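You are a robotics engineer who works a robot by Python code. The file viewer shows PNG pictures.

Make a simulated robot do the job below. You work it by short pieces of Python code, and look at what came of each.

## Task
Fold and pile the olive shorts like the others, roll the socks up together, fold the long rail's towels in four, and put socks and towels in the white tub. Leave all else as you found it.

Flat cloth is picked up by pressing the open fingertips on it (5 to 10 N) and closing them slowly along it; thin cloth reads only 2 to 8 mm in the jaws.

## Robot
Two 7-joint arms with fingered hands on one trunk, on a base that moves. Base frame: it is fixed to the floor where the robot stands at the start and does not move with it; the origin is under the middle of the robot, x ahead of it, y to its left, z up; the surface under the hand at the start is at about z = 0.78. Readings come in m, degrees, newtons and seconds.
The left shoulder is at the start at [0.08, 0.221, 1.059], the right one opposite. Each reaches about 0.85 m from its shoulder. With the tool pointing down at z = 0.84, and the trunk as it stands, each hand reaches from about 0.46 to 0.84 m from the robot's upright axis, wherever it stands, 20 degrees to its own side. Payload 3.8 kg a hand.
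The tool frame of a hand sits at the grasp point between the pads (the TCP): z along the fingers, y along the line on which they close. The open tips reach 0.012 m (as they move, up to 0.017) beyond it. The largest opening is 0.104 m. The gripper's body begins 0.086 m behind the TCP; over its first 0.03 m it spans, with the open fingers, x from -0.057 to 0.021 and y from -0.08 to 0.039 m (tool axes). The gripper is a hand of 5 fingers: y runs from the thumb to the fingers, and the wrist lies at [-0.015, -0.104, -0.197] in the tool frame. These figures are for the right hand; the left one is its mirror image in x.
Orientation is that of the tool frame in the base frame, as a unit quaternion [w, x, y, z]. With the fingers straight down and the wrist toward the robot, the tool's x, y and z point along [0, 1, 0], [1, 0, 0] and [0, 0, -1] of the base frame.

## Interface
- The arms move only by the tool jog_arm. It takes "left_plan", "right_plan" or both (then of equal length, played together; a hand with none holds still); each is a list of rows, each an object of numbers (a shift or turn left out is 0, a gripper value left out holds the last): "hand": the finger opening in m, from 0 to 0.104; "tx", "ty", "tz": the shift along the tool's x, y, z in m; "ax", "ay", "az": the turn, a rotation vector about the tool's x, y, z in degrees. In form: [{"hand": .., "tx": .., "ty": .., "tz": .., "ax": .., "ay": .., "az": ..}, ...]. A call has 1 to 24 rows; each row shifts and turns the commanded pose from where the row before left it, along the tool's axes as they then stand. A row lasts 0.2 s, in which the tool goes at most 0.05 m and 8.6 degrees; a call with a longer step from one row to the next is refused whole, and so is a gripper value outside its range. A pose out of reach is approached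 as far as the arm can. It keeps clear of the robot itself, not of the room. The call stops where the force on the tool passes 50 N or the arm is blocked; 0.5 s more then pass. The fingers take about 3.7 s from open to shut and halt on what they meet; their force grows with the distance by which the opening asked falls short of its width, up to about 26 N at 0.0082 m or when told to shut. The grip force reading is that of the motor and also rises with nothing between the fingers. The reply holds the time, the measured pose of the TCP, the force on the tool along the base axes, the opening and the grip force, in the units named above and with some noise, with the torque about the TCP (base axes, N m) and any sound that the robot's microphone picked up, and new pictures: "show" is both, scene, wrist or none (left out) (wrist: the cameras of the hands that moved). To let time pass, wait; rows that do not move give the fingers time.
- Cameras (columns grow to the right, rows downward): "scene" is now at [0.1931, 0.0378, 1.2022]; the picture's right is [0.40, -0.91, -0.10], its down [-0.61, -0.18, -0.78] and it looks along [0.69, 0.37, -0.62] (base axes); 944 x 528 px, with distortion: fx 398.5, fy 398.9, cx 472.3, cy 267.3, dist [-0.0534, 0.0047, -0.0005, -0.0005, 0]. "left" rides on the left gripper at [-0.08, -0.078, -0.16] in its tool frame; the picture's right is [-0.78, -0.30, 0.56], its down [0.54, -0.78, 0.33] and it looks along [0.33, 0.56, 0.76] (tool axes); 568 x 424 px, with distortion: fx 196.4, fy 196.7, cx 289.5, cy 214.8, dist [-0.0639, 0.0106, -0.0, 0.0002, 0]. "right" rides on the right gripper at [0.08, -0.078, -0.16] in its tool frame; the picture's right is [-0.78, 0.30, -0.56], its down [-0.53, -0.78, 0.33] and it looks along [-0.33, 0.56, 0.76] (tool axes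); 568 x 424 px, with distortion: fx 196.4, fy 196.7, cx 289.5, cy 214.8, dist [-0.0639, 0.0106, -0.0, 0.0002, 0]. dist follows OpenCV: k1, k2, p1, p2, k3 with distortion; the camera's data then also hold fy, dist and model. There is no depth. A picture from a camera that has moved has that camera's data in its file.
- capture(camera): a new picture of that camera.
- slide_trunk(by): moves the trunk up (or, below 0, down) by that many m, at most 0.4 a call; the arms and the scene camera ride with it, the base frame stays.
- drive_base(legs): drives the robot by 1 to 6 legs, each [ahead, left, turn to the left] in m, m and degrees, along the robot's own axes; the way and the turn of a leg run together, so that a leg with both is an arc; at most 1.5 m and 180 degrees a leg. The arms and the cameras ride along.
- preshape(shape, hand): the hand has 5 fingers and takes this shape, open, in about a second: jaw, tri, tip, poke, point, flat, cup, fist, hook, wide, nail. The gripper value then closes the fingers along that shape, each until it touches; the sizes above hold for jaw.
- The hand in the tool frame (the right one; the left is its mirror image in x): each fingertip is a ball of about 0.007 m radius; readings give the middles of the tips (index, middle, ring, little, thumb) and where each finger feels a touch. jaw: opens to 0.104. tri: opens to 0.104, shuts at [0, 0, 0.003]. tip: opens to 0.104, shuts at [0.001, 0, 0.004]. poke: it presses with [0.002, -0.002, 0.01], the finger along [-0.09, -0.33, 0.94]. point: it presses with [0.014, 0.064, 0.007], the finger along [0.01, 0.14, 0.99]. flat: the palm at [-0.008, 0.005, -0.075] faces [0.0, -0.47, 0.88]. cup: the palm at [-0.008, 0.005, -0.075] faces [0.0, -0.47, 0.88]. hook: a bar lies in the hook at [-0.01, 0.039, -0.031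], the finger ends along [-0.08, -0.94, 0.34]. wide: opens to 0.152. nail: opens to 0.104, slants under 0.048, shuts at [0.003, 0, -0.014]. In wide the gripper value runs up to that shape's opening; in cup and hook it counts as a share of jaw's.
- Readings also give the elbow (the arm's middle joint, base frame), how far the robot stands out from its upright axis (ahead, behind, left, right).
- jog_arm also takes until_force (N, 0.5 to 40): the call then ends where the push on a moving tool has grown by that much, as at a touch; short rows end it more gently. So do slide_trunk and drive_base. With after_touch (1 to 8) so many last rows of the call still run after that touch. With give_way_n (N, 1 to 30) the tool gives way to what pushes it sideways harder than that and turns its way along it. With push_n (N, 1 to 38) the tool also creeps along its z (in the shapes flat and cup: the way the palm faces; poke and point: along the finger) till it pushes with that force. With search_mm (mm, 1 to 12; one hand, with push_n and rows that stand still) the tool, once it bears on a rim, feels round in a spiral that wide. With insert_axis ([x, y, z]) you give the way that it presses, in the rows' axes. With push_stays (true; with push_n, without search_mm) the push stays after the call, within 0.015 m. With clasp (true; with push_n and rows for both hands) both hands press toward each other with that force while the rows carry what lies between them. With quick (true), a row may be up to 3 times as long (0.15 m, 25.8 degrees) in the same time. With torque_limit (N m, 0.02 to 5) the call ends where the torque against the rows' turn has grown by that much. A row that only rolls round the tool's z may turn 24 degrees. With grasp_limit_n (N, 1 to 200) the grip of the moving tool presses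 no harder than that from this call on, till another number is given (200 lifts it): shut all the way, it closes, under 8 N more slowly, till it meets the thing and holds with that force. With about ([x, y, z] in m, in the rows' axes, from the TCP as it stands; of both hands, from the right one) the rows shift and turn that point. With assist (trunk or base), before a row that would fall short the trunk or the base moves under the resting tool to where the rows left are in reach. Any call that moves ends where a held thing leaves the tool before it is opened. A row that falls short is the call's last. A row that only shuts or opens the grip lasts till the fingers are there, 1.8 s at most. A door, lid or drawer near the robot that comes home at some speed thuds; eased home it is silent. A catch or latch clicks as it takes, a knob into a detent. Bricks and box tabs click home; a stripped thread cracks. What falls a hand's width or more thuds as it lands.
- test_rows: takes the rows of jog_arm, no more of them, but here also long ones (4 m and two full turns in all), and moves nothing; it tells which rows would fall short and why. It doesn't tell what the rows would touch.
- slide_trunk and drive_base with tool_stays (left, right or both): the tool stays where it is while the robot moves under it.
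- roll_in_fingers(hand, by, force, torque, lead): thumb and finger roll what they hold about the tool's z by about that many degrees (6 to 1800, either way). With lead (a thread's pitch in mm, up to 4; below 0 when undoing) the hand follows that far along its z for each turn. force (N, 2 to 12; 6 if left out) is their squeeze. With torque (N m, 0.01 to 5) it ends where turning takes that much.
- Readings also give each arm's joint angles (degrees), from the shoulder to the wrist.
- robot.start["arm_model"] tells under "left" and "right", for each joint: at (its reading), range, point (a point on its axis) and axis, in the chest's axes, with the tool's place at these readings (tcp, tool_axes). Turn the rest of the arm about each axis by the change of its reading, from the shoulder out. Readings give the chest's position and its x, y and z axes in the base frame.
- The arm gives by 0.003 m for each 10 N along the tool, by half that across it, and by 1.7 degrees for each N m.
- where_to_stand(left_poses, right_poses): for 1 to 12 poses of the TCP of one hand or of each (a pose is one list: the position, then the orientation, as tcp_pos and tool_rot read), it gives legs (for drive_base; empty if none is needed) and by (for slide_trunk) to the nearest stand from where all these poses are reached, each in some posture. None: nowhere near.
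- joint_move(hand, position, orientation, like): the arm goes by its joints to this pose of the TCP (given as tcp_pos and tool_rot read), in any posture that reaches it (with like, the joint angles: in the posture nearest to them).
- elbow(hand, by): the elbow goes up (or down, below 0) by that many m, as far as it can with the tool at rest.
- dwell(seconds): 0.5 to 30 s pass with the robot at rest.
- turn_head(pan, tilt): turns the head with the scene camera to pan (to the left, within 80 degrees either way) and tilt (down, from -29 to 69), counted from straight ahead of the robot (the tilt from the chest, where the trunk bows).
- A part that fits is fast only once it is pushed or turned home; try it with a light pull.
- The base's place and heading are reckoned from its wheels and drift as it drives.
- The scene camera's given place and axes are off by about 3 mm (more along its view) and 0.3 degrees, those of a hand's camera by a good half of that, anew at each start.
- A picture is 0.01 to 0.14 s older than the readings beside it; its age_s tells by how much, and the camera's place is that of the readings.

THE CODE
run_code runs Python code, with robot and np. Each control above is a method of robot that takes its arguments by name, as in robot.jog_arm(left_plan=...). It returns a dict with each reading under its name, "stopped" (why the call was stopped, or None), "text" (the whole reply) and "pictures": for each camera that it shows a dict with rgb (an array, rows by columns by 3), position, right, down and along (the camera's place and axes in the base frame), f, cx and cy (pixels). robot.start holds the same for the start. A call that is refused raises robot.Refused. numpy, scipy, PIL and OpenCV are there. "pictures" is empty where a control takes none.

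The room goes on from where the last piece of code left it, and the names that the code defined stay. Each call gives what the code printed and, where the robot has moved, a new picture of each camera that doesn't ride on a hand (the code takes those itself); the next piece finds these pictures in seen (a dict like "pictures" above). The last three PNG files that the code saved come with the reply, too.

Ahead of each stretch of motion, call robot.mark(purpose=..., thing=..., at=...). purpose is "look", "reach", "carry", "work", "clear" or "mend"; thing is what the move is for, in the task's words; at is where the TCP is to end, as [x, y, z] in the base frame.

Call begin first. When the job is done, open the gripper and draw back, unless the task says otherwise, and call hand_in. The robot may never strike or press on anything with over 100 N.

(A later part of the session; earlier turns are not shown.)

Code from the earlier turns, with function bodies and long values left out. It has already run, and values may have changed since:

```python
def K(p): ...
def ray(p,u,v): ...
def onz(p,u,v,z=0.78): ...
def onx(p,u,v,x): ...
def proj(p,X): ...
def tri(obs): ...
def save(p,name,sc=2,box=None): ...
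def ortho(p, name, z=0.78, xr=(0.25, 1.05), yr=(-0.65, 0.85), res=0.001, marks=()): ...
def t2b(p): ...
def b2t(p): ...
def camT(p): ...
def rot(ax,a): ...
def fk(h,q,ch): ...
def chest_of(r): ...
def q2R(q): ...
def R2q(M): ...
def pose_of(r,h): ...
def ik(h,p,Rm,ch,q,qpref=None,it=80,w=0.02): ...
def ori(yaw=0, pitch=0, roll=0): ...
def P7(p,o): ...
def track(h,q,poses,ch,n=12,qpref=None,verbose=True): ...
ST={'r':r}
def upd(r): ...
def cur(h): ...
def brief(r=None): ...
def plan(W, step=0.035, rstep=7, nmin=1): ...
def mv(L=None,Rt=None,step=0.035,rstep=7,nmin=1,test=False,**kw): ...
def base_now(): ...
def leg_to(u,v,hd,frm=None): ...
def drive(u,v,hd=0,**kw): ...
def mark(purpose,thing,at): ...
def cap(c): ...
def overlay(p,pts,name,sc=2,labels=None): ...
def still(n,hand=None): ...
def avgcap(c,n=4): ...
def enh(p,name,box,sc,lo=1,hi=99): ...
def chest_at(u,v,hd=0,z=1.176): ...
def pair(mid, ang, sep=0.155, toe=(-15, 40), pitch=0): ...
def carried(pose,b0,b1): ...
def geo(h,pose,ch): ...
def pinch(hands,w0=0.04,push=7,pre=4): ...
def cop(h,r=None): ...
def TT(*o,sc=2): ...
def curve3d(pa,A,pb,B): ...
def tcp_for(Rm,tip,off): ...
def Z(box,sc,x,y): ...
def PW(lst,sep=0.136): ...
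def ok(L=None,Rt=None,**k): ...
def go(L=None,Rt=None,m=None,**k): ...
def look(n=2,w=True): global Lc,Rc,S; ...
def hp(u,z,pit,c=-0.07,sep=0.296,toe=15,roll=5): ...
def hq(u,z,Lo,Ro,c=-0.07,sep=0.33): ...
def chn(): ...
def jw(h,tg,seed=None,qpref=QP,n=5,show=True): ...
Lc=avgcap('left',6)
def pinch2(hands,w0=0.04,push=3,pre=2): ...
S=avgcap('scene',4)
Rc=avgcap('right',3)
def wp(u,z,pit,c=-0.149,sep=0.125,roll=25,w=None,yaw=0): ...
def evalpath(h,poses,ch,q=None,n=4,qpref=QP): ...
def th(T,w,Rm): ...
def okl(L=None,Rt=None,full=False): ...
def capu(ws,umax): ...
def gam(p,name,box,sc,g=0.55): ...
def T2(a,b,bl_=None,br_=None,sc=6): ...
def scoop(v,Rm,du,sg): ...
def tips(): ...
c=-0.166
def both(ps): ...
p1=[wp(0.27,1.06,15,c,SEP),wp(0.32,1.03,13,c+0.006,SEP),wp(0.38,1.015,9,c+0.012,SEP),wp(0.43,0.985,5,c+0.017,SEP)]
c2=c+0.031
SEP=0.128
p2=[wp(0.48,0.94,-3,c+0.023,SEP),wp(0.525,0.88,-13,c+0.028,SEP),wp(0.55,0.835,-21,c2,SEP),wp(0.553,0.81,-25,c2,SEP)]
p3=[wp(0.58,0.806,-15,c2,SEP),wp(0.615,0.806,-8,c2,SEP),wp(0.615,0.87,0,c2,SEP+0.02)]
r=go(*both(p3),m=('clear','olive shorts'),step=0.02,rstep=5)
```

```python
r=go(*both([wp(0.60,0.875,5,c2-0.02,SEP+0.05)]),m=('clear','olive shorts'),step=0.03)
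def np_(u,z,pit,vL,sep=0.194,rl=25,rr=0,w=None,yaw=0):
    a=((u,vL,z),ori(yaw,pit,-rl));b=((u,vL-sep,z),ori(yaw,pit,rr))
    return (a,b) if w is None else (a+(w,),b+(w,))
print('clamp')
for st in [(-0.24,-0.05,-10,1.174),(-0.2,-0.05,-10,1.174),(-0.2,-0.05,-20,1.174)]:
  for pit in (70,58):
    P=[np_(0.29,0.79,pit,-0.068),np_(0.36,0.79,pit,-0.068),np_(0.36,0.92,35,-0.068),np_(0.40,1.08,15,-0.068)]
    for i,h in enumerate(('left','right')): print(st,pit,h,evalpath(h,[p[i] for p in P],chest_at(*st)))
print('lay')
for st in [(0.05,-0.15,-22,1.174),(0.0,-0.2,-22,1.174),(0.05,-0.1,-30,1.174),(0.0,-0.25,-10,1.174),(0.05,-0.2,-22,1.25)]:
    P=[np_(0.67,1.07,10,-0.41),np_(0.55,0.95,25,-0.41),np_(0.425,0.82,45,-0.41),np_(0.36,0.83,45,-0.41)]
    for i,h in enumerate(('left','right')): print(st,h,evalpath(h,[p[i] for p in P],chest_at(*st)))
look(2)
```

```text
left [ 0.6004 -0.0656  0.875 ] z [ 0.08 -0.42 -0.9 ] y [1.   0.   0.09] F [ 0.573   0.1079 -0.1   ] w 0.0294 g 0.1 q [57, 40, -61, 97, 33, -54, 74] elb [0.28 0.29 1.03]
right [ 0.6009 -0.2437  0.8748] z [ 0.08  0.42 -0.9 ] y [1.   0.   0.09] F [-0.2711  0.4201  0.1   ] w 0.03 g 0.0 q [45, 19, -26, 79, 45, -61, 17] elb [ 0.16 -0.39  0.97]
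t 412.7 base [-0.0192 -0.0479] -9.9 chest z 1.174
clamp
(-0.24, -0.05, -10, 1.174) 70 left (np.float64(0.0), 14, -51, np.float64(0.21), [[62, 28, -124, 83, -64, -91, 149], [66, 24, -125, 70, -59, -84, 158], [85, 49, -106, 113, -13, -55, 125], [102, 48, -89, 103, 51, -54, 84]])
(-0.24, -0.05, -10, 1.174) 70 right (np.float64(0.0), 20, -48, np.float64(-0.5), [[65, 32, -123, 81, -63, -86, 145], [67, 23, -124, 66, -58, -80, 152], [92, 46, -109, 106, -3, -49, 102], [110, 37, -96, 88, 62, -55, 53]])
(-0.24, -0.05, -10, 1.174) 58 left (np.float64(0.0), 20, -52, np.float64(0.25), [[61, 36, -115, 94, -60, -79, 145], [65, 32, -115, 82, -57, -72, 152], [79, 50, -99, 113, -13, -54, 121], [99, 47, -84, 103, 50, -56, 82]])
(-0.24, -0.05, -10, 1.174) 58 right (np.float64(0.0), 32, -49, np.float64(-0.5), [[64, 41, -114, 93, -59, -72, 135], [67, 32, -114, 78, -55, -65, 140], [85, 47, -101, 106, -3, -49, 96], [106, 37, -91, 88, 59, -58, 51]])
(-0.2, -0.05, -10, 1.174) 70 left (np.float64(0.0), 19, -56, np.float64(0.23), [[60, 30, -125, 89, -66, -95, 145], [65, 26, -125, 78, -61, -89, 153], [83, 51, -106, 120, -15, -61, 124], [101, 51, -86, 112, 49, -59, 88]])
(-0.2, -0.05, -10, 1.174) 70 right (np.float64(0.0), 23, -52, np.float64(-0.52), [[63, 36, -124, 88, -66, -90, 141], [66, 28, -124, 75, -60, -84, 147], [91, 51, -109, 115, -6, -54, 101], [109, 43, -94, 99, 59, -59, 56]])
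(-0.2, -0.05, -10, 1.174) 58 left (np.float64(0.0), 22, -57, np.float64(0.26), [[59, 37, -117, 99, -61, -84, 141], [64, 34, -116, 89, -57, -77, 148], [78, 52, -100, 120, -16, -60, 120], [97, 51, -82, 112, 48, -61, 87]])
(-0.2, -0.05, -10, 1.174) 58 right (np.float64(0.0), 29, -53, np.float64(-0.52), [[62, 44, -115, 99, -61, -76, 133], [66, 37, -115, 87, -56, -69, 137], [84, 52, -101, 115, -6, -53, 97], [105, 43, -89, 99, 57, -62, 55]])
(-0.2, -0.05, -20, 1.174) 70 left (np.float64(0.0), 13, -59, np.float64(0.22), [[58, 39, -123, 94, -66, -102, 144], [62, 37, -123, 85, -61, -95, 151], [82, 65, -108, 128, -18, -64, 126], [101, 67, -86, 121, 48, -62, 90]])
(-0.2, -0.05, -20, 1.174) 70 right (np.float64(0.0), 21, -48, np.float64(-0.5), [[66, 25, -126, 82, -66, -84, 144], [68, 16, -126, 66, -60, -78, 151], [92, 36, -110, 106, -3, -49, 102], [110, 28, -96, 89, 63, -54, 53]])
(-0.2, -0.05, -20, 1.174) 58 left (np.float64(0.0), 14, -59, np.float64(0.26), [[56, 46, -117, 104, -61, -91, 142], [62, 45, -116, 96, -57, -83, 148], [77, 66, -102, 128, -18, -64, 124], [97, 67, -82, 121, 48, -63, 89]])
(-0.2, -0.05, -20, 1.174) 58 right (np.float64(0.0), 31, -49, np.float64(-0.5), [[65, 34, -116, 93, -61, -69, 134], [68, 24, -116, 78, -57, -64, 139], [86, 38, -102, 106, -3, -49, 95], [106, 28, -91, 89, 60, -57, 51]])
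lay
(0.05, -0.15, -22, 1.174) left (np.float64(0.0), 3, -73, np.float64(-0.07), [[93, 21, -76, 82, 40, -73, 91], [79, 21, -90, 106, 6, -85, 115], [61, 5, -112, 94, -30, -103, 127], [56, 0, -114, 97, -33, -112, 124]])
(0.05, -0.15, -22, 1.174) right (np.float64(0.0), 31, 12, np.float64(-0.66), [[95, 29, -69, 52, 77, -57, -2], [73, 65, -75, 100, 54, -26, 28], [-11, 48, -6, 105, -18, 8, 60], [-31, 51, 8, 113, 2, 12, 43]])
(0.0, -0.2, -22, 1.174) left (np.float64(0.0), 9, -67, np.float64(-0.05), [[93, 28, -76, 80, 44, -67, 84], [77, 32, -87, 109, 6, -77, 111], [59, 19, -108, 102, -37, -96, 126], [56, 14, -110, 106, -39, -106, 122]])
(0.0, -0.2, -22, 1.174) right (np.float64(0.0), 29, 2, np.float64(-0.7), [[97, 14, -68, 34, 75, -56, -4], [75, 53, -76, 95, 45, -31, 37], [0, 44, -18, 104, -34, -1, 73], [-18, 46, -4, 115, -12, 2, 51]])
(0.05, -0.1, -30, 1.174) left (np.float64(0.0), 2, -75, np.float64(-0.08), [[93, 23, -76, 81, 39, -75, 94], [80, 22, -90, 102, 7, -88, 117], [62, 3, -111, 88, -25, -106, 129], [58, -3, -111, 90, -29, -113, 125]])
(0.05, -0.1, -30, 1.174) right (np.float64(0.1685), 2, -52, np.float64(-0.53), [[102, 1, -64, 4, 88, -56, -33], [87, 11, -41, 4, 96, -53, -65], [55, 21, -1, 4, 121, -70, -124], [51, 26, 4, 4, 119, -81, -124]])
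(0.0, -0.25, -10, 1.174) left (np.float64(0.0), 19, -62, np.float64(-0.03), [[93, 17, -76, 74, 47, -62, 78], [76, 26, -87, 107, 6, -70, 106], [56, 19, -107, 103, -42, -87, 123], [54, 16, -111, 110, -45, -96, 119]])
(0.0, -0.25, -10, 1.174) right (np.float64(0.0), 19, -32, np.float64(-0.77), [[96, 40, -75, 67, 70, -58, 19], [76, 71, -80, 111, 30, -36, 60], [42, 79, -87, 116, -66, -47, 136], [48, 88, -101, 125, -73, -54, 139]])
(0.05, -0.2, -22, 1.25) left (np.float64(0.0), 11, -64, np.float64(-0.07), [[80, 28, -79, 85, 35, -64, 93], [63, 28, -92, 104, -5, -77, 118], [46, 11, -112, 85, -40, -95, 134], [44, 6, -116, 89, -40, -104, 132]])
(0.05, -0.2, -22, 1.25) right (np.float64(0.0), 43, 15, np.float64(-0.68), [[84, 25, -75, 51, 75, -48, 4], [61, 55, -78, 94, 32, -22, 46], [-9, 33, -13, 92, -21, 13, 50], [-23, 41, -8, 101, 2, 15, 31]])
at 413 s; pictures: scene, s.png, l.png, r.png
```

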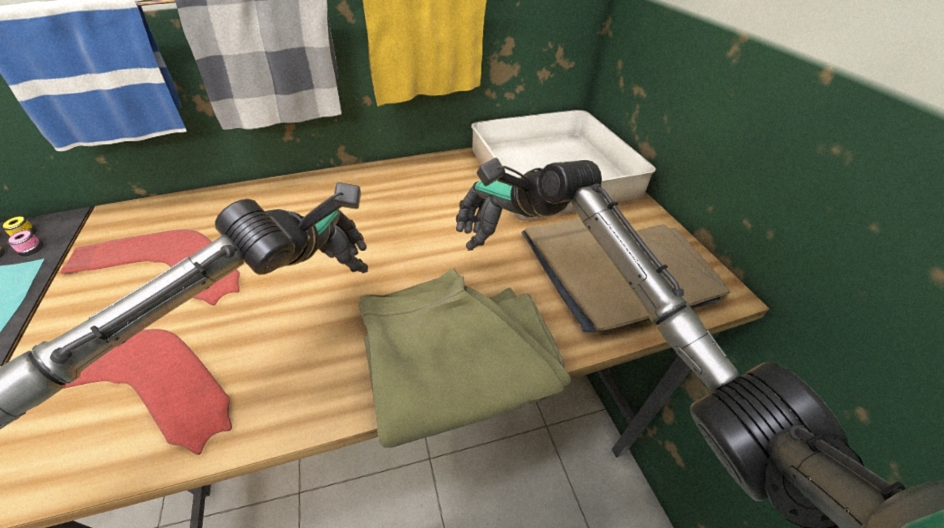

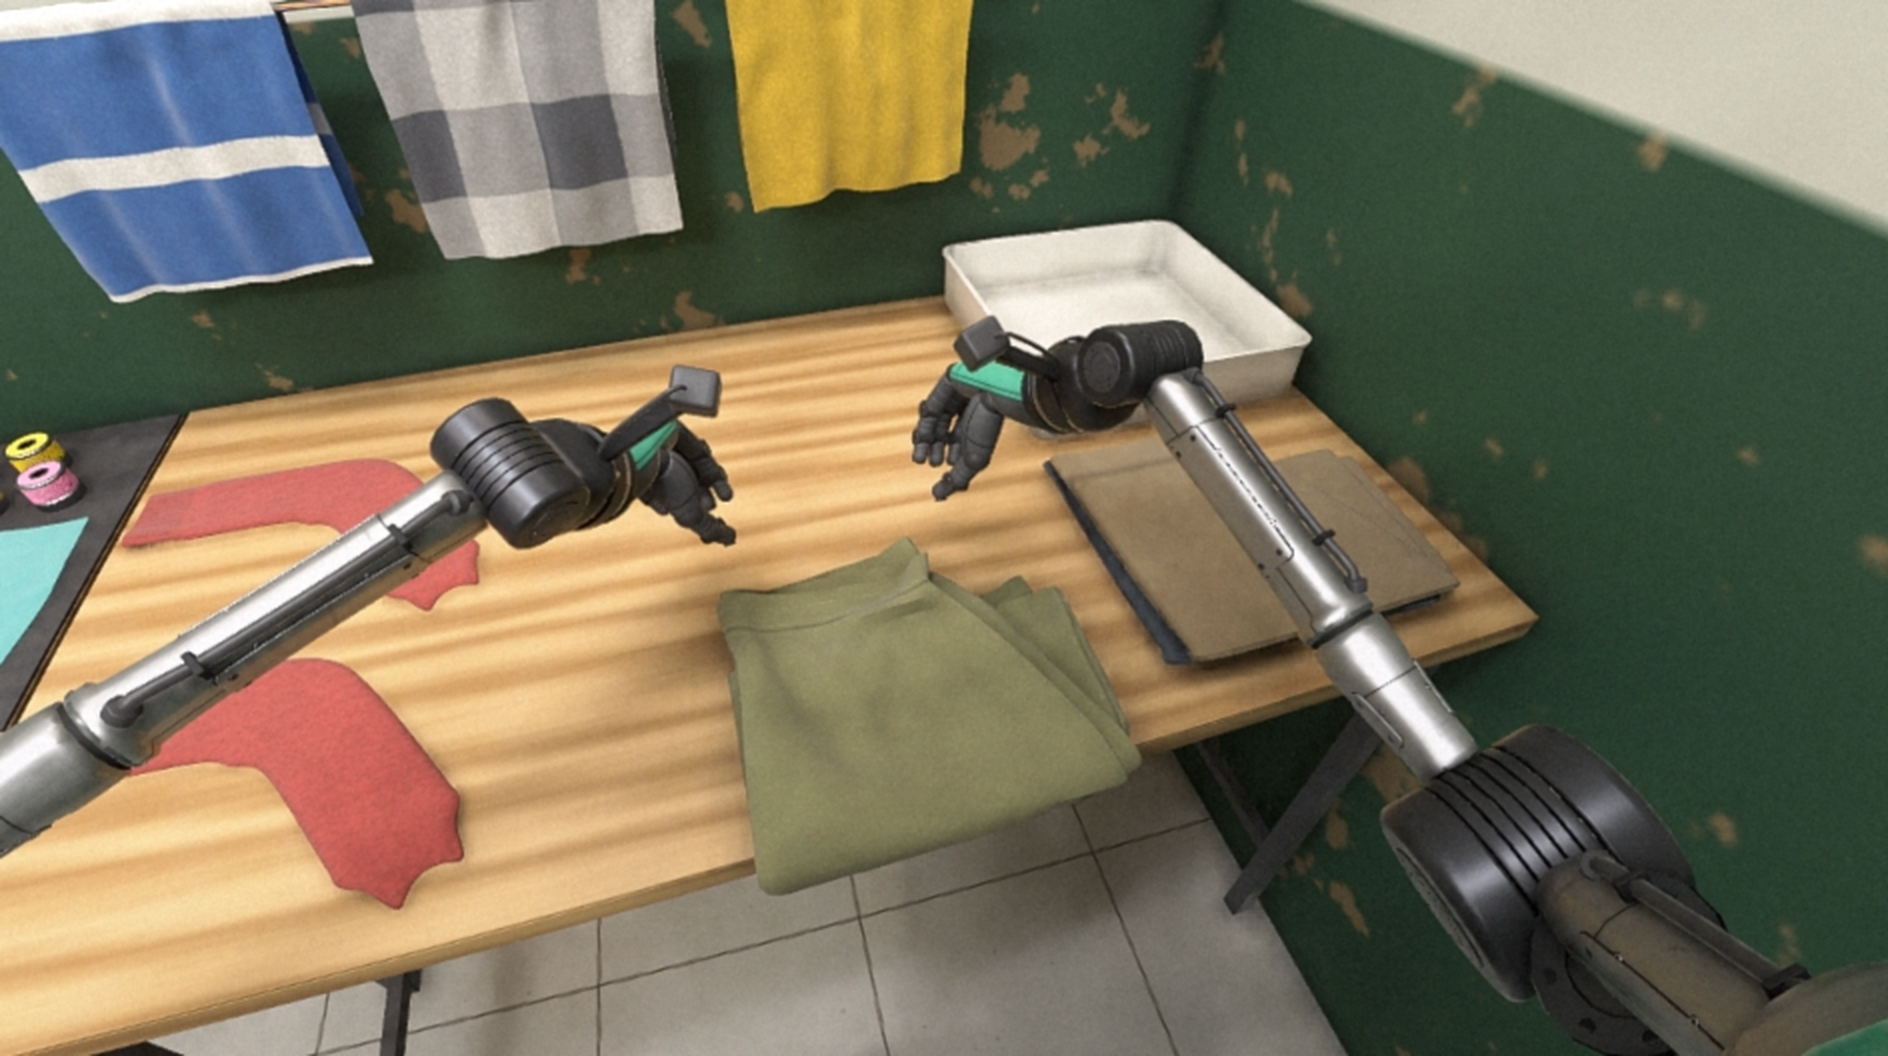

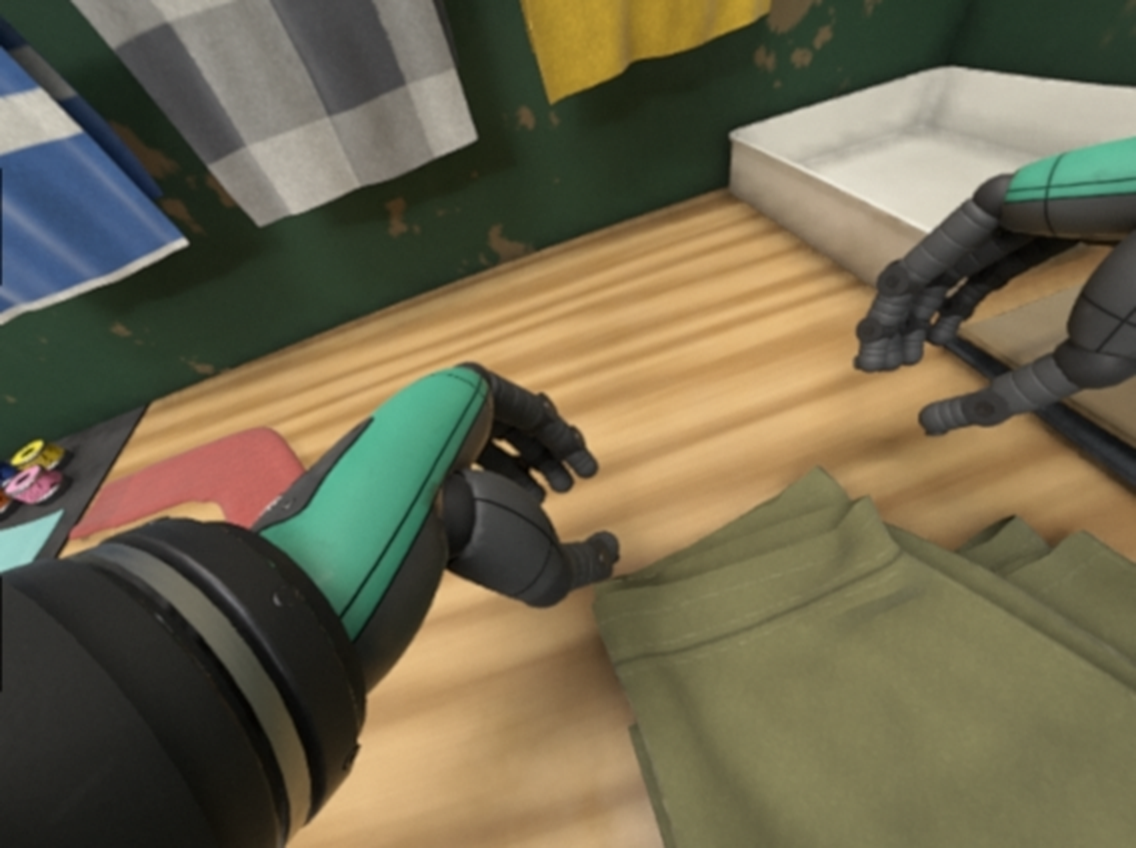

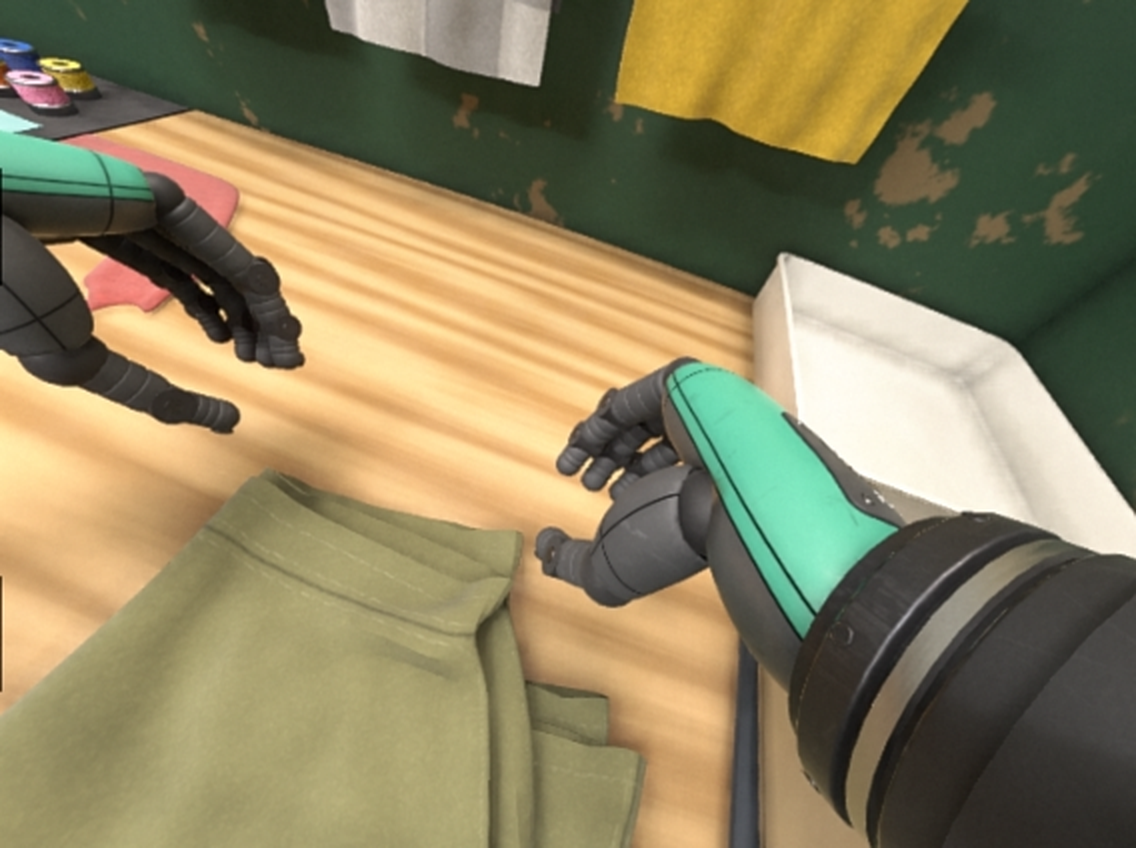

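```python
QR=[45,15,-25,90,45,-60,20];QL=[60,35,-60,90,30,-60,70]
res=[]
for bu in (-0.02,0.04,0.1):
 for bv in (-0.12,-0.2,-0.28):
  for hd in (-12,-22):
   for cz in (1.174,1.25):
    for rr in (0,-12):
     P=[np_(0.67,1.07,5,-0.41,rl=25-rr*0.5,rr=rr),np_(0.55,0.95,15,-0.41,rl=25-rr*0.5,rr=rr),np_(0.425,0.82,30,-0.41,rl=25-rr*0.5,rr=rr),np_(0.40,0.88,30,-0.41,rl=25-rr*0.5,rr=rr)]
     ch=chest_at(bu,bv,hd,cz)
     a=evalpath('left',[p[0] for p in P],ch,qpref=QL,n=2);b=evalpath('right',[p[1] for p in P],ch,qpref=QR,n=2)
     if max(a[0],b[0])<0.002: res.append((min(a[1],b[1],-b[2]),(bu,bv,hd,cz,rr),a[1],b[1],b[2],b[3],a[4],b[4]))
res=[x for x in res if x[5]>-0.63];res.sort(key=lambda x:-x[0])
for x in res[:10]: print(x)
```

```text
(21, (0.04, -0.12, -22, 1.174, -12), 23, 23, -21, np.float64(-0.57), [[80, 11, -55, 73, 31, -74, 81], [62, 16, -69, 100, 4, -78, 101], [47, 10, -90, 97, -33, -84, 119], [47, 9, -87, 106, -32, -92, 111]], [[88, 14, -35, 40, 38, -69, -15], [45, 40, -26, 94, 38, -61, 1], [-4, 49, -7, 110, 26, -21, 10], [-13, 53, 5, 121, 32, -27, 10]])
(19, (-0.02, -0.2, -12, 1.25, -12), 24, 26, -19, np.float64(-0.62), [[75, 1, -57, 46, 38, -52, 63], [52, 14, -68, 83, 4, -54, 93], [31, 13, -79, 83, -45, -55, 121], [32, 16, -80, 97, -39, -64, 112]], [[80, 12, -37, 28, 33, -58, -9], [37, 38, -32, 87, 25, -52, 14], [-7, 35, -12, 99, -8, -19, 33], [-14, 40, -5, 113, 1, -27, 28]])
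(19, (0.1, -0.12, -22, 1.25, 0), 20, 37, -19, np.float64(-0.55), [[69, 9, -62, 76, 24, -76, 86], [53, 11, -77, 94, -2, -80, 106], [38, 0, -98, 80, -34, -87, 125], [39, 0, -96, 91, -33, -95, 118]], [[69, 21, -29, 49, 48, -69, -16], [27, 41, -17, 90, 54, -52, -11], [-12, 43, -3, 94, 97, -19, -61], [-22, 44, 10, 107, 85, -24, -45]])
(18, (0.04, -0.12, -12, 1.174, -12), 18, 18, -19, np.float64(-0.59), [[84, -5, -57, 58, 32, -67, 76], [65, 4, -72, 90, 5, -73, 98], [48, 2, -94, 90, -32, -78, 118], [49, 1, -91, 100, -30, -86, 109]], [[78, 31, -29, 60, 38, -77, -9], [29, 54, -13, 103, 42, -59, 7], [-26, 45, 14, 115, 26, -19, 9], [-35, 45, 28, 126, 36, -25, 5]])
(18, (0.04, -0.2, -22, 1.25, -12), 36, 29, -18, np.float64(-0.61), [[65, 24, -56, 83, 31, -66, 81], [45, 28, -67, 104, -2, -66, 102], [28, 21, -84, 95, -46, -71, 124], [30, 22, -84, 107, -43, -79, 116]], [[74, 9, -39, 44, 33, -64, -5], [37, 33, -36, 92, 25, -54, 11], [-5, 36, -19, 101, -3, -18, 25], [-12, 42, -12, 115, 5, -25, 22]])
(17, (0.04, -0.12, -22, 1.174, 0), 17, 18, -25, np.float64(-0.56), [[83, 8, -57, 69, 31, -78, 78], [66, 14, -71, 97, 7, -83, 99], [51, 7, -93, 95, -27, -91, 116], [52, 5, -90, 104, -26, -98, 109]], [[96, 10, -28, 20, 46, -67, -23], [45, 36, -18, 88, 51, -63, -8], [-2, 46, -2, 104, 70, -25, -28], [-10, 47, 10, 114, 68, -32, -21]])
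(16, (0.1, -0.12, -12, 1.25, 0), 16, 31, -21, np.float64(-0.57), [[72, -5, -64, 63, 26, -70, 81], [55, 0, -80, 85, -1, -75, 103], [38, -7, -101, 74, -34, -81, 124], [39, -6, -99, 87, -32, -89, 116]], [[58, 37, -22, 67, 50, -73, -9], [8, 52, -2, 99, 57, -48, -5], [-29, 36, 16, 99, 99, -21, -65], [-35, 30, 29, 111, 86, -31, -52]])
(15, (0.04, -0.12, -12, 1.174, 0), 15, 25, -24, np.float64(-0.58), [[88, -8, -58, 52, 32, -70, 73], [68, 1, -74, 87, 8, -78, 96], [52, -2, -96, 88, -26, -85, 115], [53, -3, -93, 98, -25, -92, 108]], [[80, 30, -25, 51, 47, -78, -12], [29, 50, -5, 97, 55, -61, -2], [-22, 42, 19, 109, 74, -24, -32], [-25, 36, 32, 119, 72, -37, -29]])
(15, (0.1, -0.12, -22, 1.174, -12), 15, 16, -17, np.float64(-0.58), [[77, 12, -56, 87, 28, -82, 87], [61, 15, -73, 107, 1, -86, 105], [46, 6, -97, 99, -34, -93, 121], [47, 4, -94, 107, -34, -100, 113]], [[76, 25, -32, 67, 40, -79, -8], [33, 48, -19, 107, 41, -61, 4], [-22, 50, 6, 117, 30, -17, 6], [-34, 52, 22, 128, 39, -22, 3]])
(14, (0.1, -0.12, -12, 1.174, 0), 14, 19, -36, np.float64(-0.59), [[83, -4, -60, 70, 29, -80, 81], [67, 1, -78, 96, 6, -86, 101], [51, -6, -102, 91, -26, -93, 118], [51, -7, -99, 100, -26, -101, 110]], [[68, 39, -20, 73, 51, -84, -6], [11, 52, 10, 109, 58, -61, -2], [-28, 26, 32, 115, 80, -36, -47], [-28, 21, 42, 125, 78, -48, -42]])
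at 413 s; pictures: none, as the robot has not moved
```

```python
mark('reach','olive shorts',(0.33,-0.165,0.79))
r=drive(-0.22,-0.05,-10);print(r['stopped'])
PIT=62;RL=ori(0,PIT,-30);RR=ori(0,PIT,-10);vL=-0.070;vR=-0.264
wl=[((0.33,vL+0.015,0.86),ori(0,35,-28),0.058),th((0.285,vL+0.025,0.757),0.058,RL)]
wr=[((0.33,vR,0.86),ori(0,35,5),0.058),th((0.285,vR+0.008,0.757),0.058,RR)]
nx=[th((0.347,vL,0.757),0.058,RL)],[th((0.347,vR,0.757),0.058,RR)]
lift=[np_(0.36,0.92,35,vL,rl=30,rr=-10),np_(0.40,1.08,15,vL,rl=30,rr=-10)]
print(okl(wl+nx[0]+both(lift)[0],wr+nx[1]+both(lift)[1]))
r=go(wl,wr,m=('reach','olive shorts'),step=0.04,rstep=7.5)
look(3)
```

```text
None
every row is in reach
left [ 0.3014 -0.0437  0.7906] z [ 0.76 -0.5  -0.41] y [0.47 0.   0.88] F [ 0.8262  1.0805 -0.9   ] w 0.0574 g 0.1 q [18, 38, -60, 91, -100, -50, 150] elb [-0.05  0.31  0.93]
right [ 0.3007 -0.255   0.7906] z [ 0.87 -0.17 -0.47] y [ 0.47 -0.    0.88] F [-0.6809  0.4651 -1.4   ] w 0.0563 g 0.2 q [7, 21, -38, 90, -104, -40, 118] elb [-0.21 -0.36  0.89]
t 418.0 base [-0.2246 -0.0499] -10.2 chest z 1.1739
at 418 s; pictures: scene, s.png, l.png, r.png
```

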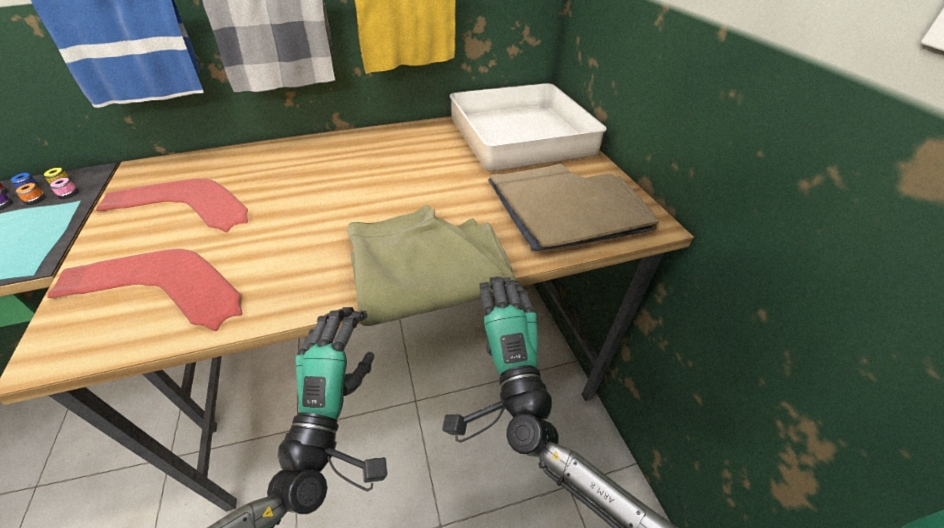

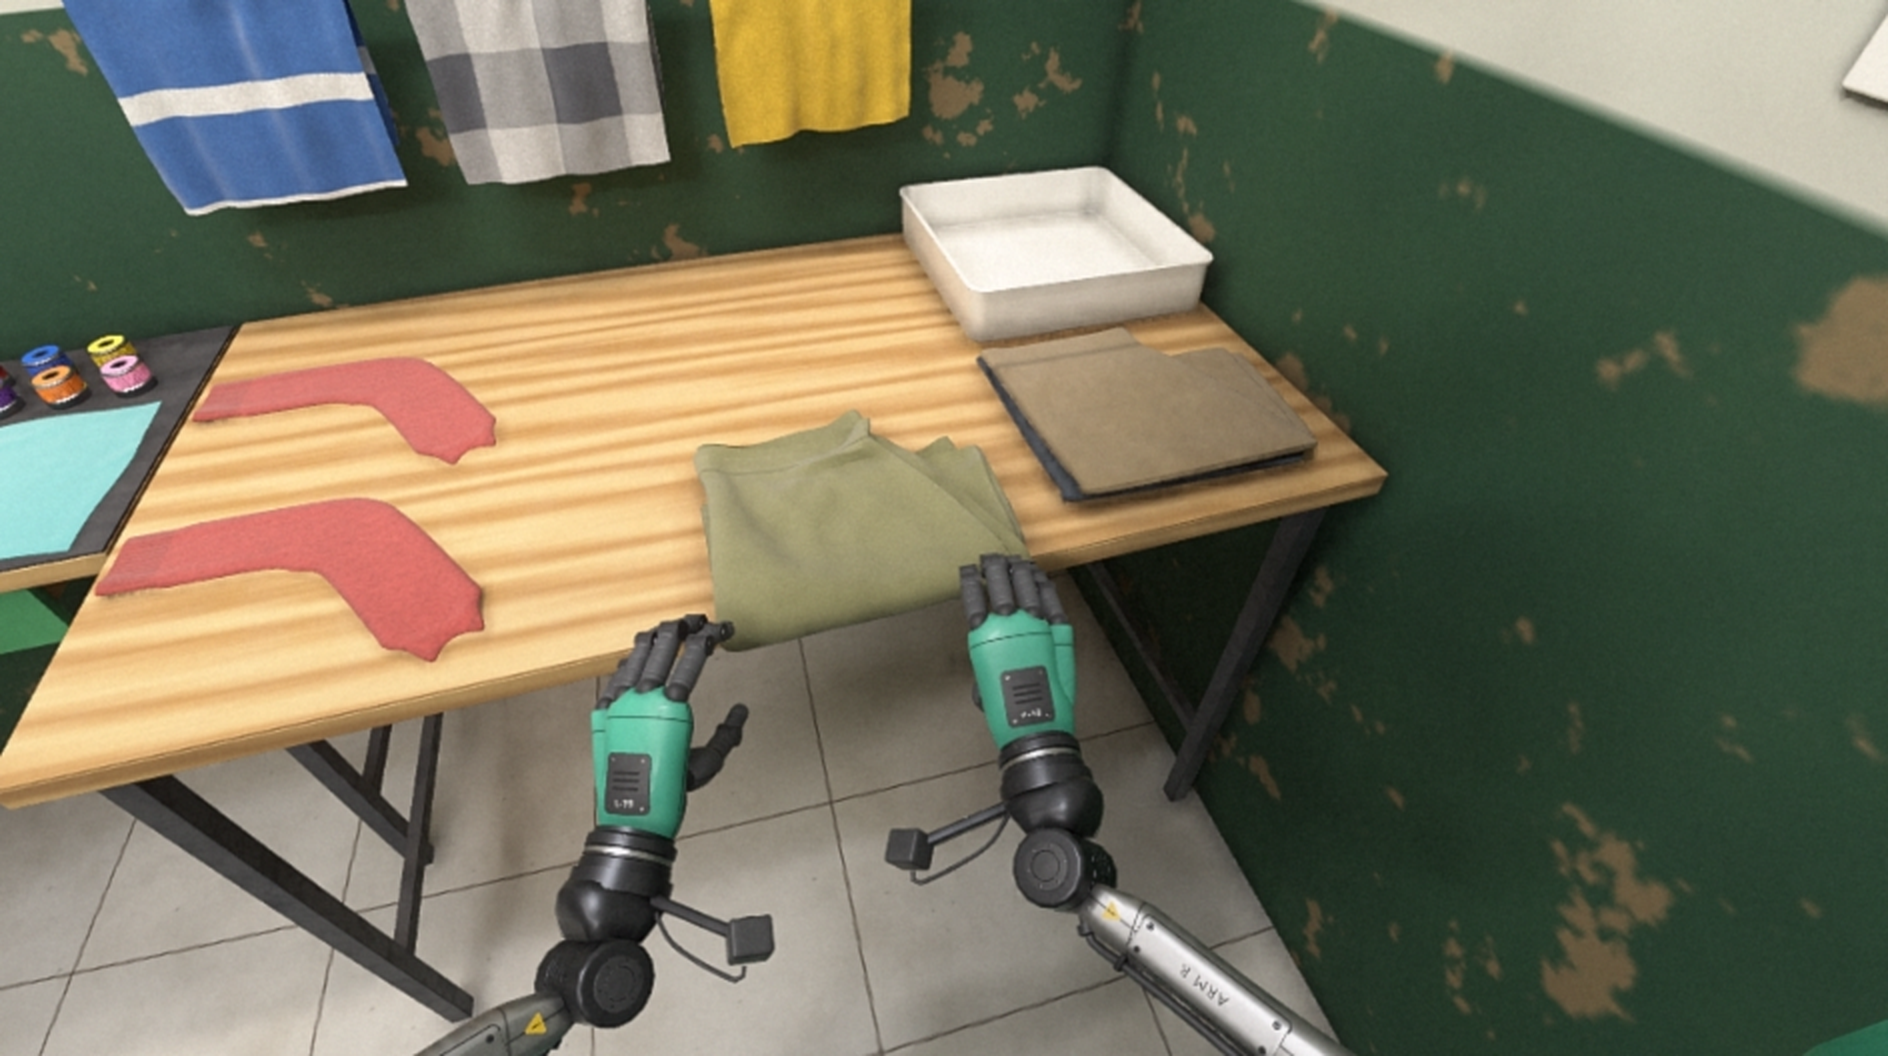

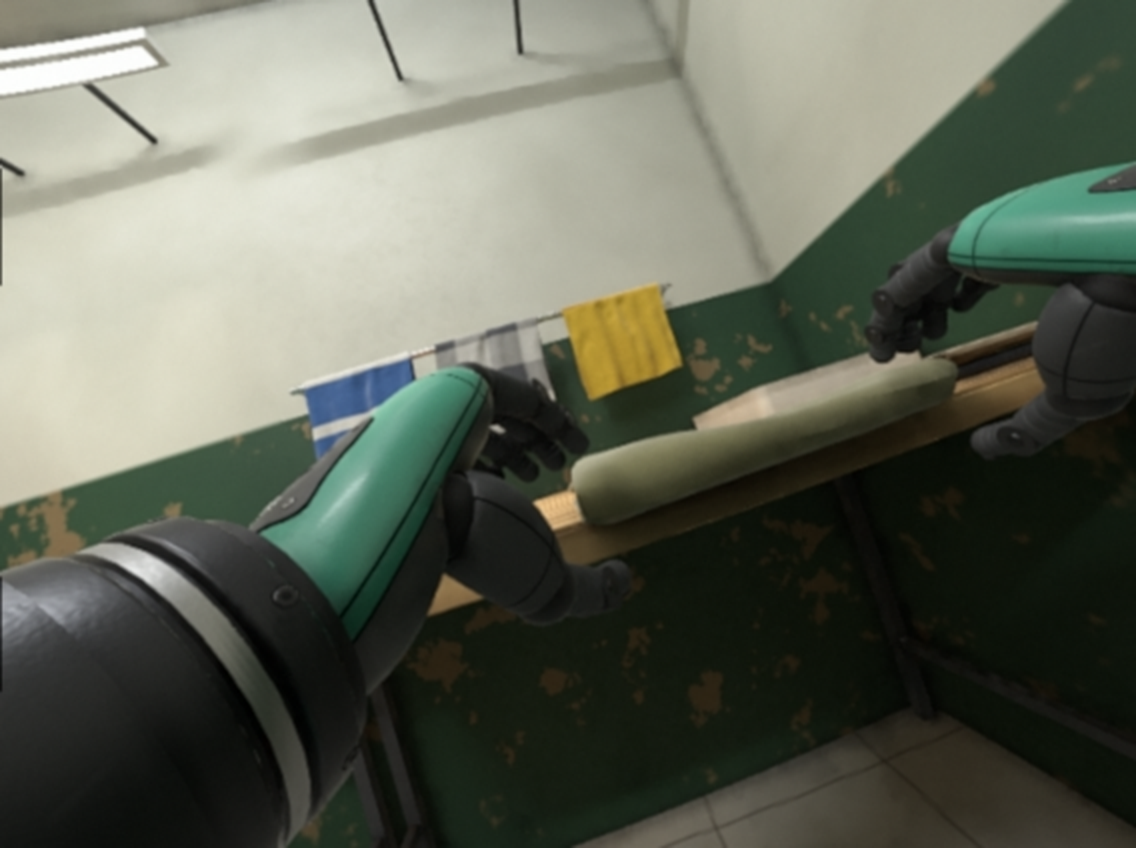

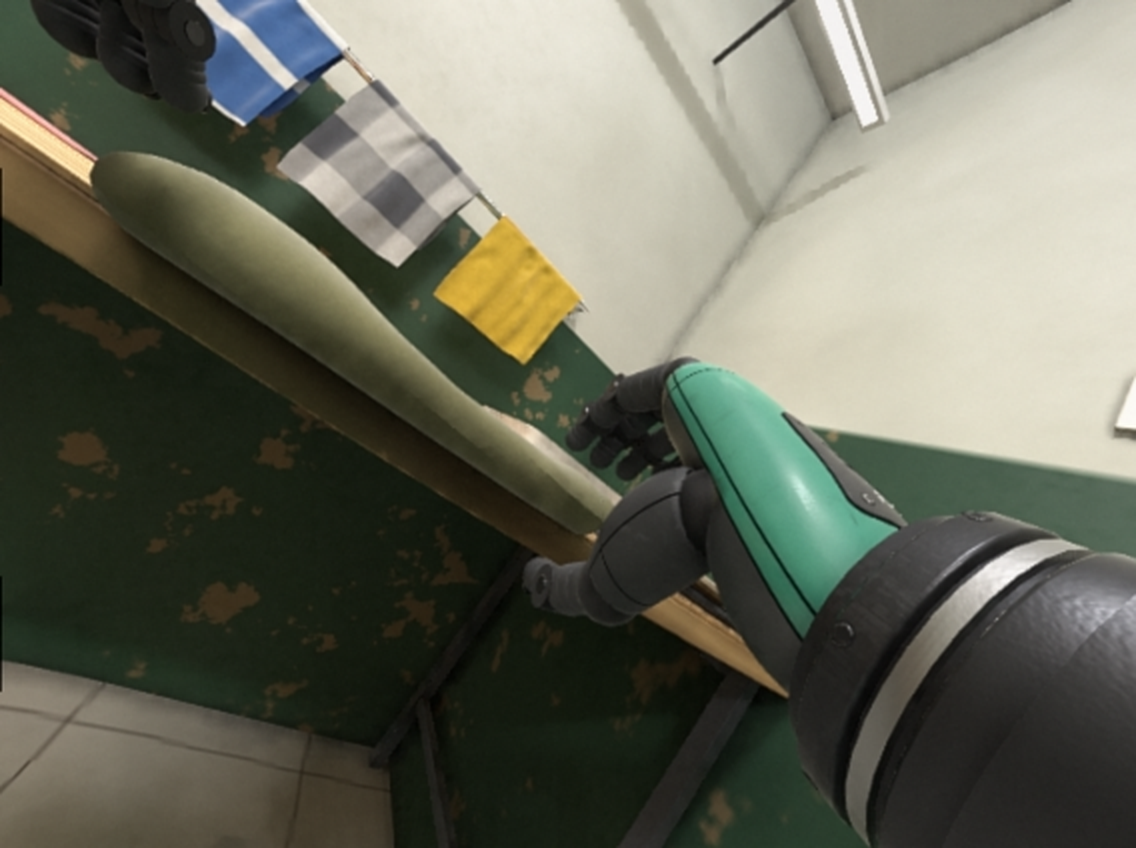

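```python
def plane_of(p,a,b):
    n=np.cross(ray(p,a[0]/2,a[1]/2),ray(p,b[0]/2,b[1]/2));n/=np.linalg.norm(n);return n,n@np.array(p['position'])
def line_at(pls,v):
    A=np.array([[n[0],n[2]] for n,d in pls]);b=np.array([d-n[1]*v for n,d in pls]);return np.linalg.lstsq(A,b,rcond=None)[0]
enh(S,'e.png',(180,240,600,380),4,1,99)
lo=[plane_of(S,(520,700),(1100,563)),plane_of(Lc,(575,566),(1040,394)),plane_of(Rc,(2,218),(545,558))]
print('lower edge',line_at(lo,-0.07),line_at(lo,-0.26))
hi=[plane_of(S,(520,676),(1100,541)),plane_of(Lc,(548,532),(1030,368)),plane_of(Rc,(2,138),(595,545))]
print('upper edge',line_at(hi,-0.07),line_at(hi,-0.26))
# nose silhouettes
for nm,pl in [('under',[plane_of(Lc,(620,524),(930,408))]),('top',[plane_of(Lc,(600,452),(930,360))])]:
    n,d=pl[0];print(nm,[(v,round((d-n[1]*v-n[0]*0.34)/n[2],4)) for v in(-0.07,-0.26)])
print([onz(S,x/2,y/2,0.783) for x,y in[(745,650),(850,625),(955,602)]])
```

```text
lower edge [0.3593 0.75  ] [0.3585 0.7512]
upper edge [0.365  0.7737] [0.3653 0.7742]
under [(-0.07, np.float64(0.77)), (-0.26, np.float64(0.774))]
top [(-0.07, np.float64(0.813)), (-0.26, np.float64(0.8059))]
[array([ 0.3297, -0.0595,  0.783 ]), array([ 0.33  , -0.1471,  0.783 ]), array([ 0.328 , -0.2391,  0.783 ])]
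at 418 s; pictures: e.png
```

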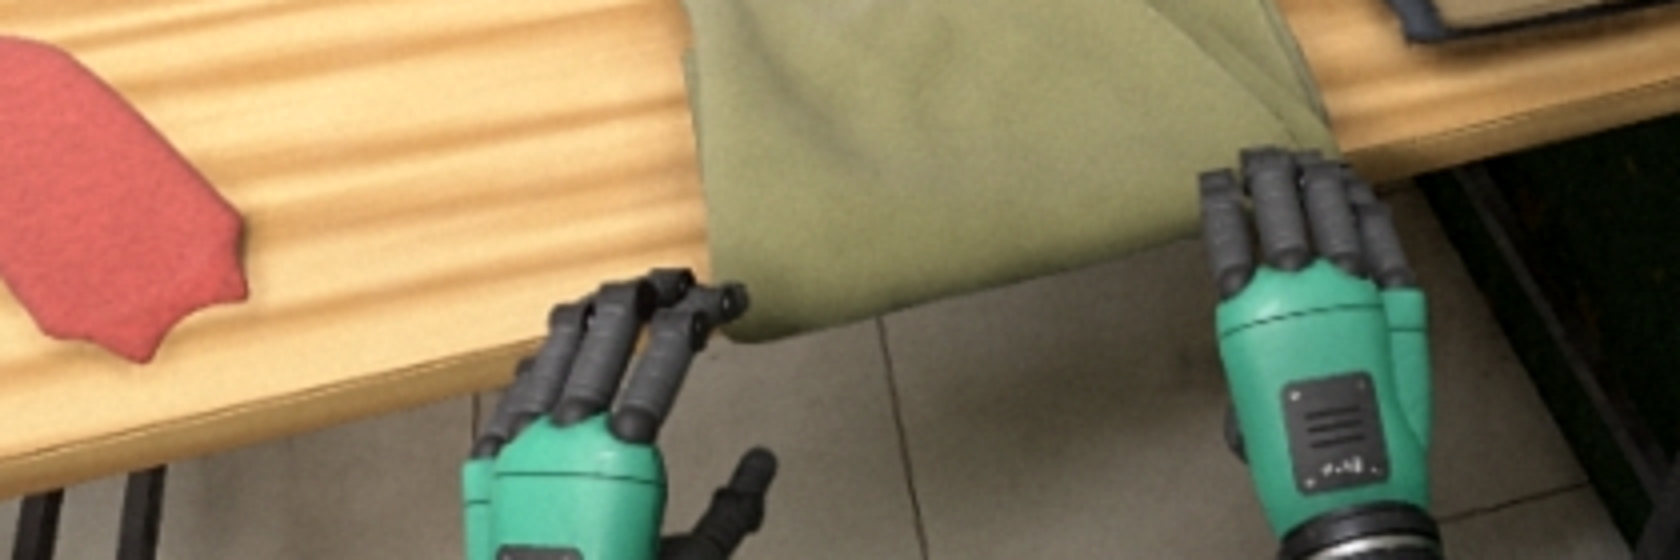

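```python
def nose_clamp(v,Rm,dv):
    a=[th((0.30,v+dv,0.748),0.078,Rm),th((0.31,v+dv*0.7,0.746),0.078,Rm),th((0.33,v+dv*0.4,0.745),0.078,Rm),th((0.348,v,0.745),0.078,Rm)]
    ws=[0,0.02,0.045,0.078];zs=[0.787,0.781,0.768,0.745]
    b=[th((0.349,v,np.interp(w,ws,zs)),w,Rm) for w in np.linspace(0.078,0,15)[1:]]
    return a+b+[b[-1]]*4
L_=nose_clamp(-0.074,RL,0.02);R_=nose_clamp(-0.266,RR,0.007)
r=go(L_,R_,m=('reach','olive shorts'),step=0.02,rstep=5)
print(r['stopped']);tips()
look(2)
```

```text
left [ 0.3513 -0.0723  0.7957] z [ 0.77 -0.5  -0.41] y [ 0.47 -0.    0.88] F [1.9028 1.1087 1.3   ] w 0.0 g 25.9 q [25, 32, -60, 82, -100, -46, 151] elb [-0.02  0.27  0.93]
right [ 0.3505 -0.2657  0.7955] z [ 0.87 -0.17 -0.46] y [0.46 0.   0.89] F [-0.1323  0.7953 -0.5   ] w 0.0 g 25.9 q [16, 18, -38, 81, -104, -38, 121] elb [-0.17 -0.36  0.89]
t 423.3 base [-0.2245 -0.0499] -10.2 chest z 1.1738
None
left_fingertips: [[-0.0075, 0.0067, 0.0044], [0.0114, 0.0064, 0.0053], [0.0282, 0.0004, 0.001], [0.0433, 0.0021, -0.0121], [0.0003, -0.0118, 0.0041]]
right_fingertips: [[0.0057, 0.0083, 0.0057], [-0.0137, 0.0056, 0.006], [-0.0289, 0.0022, 0.0006], [-0.043, 0.0019, -0.0127], [-0.0003, -0.0107, 0.0041]]
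at 423 s; pictures: scene, s.png, l.png, r.png
```

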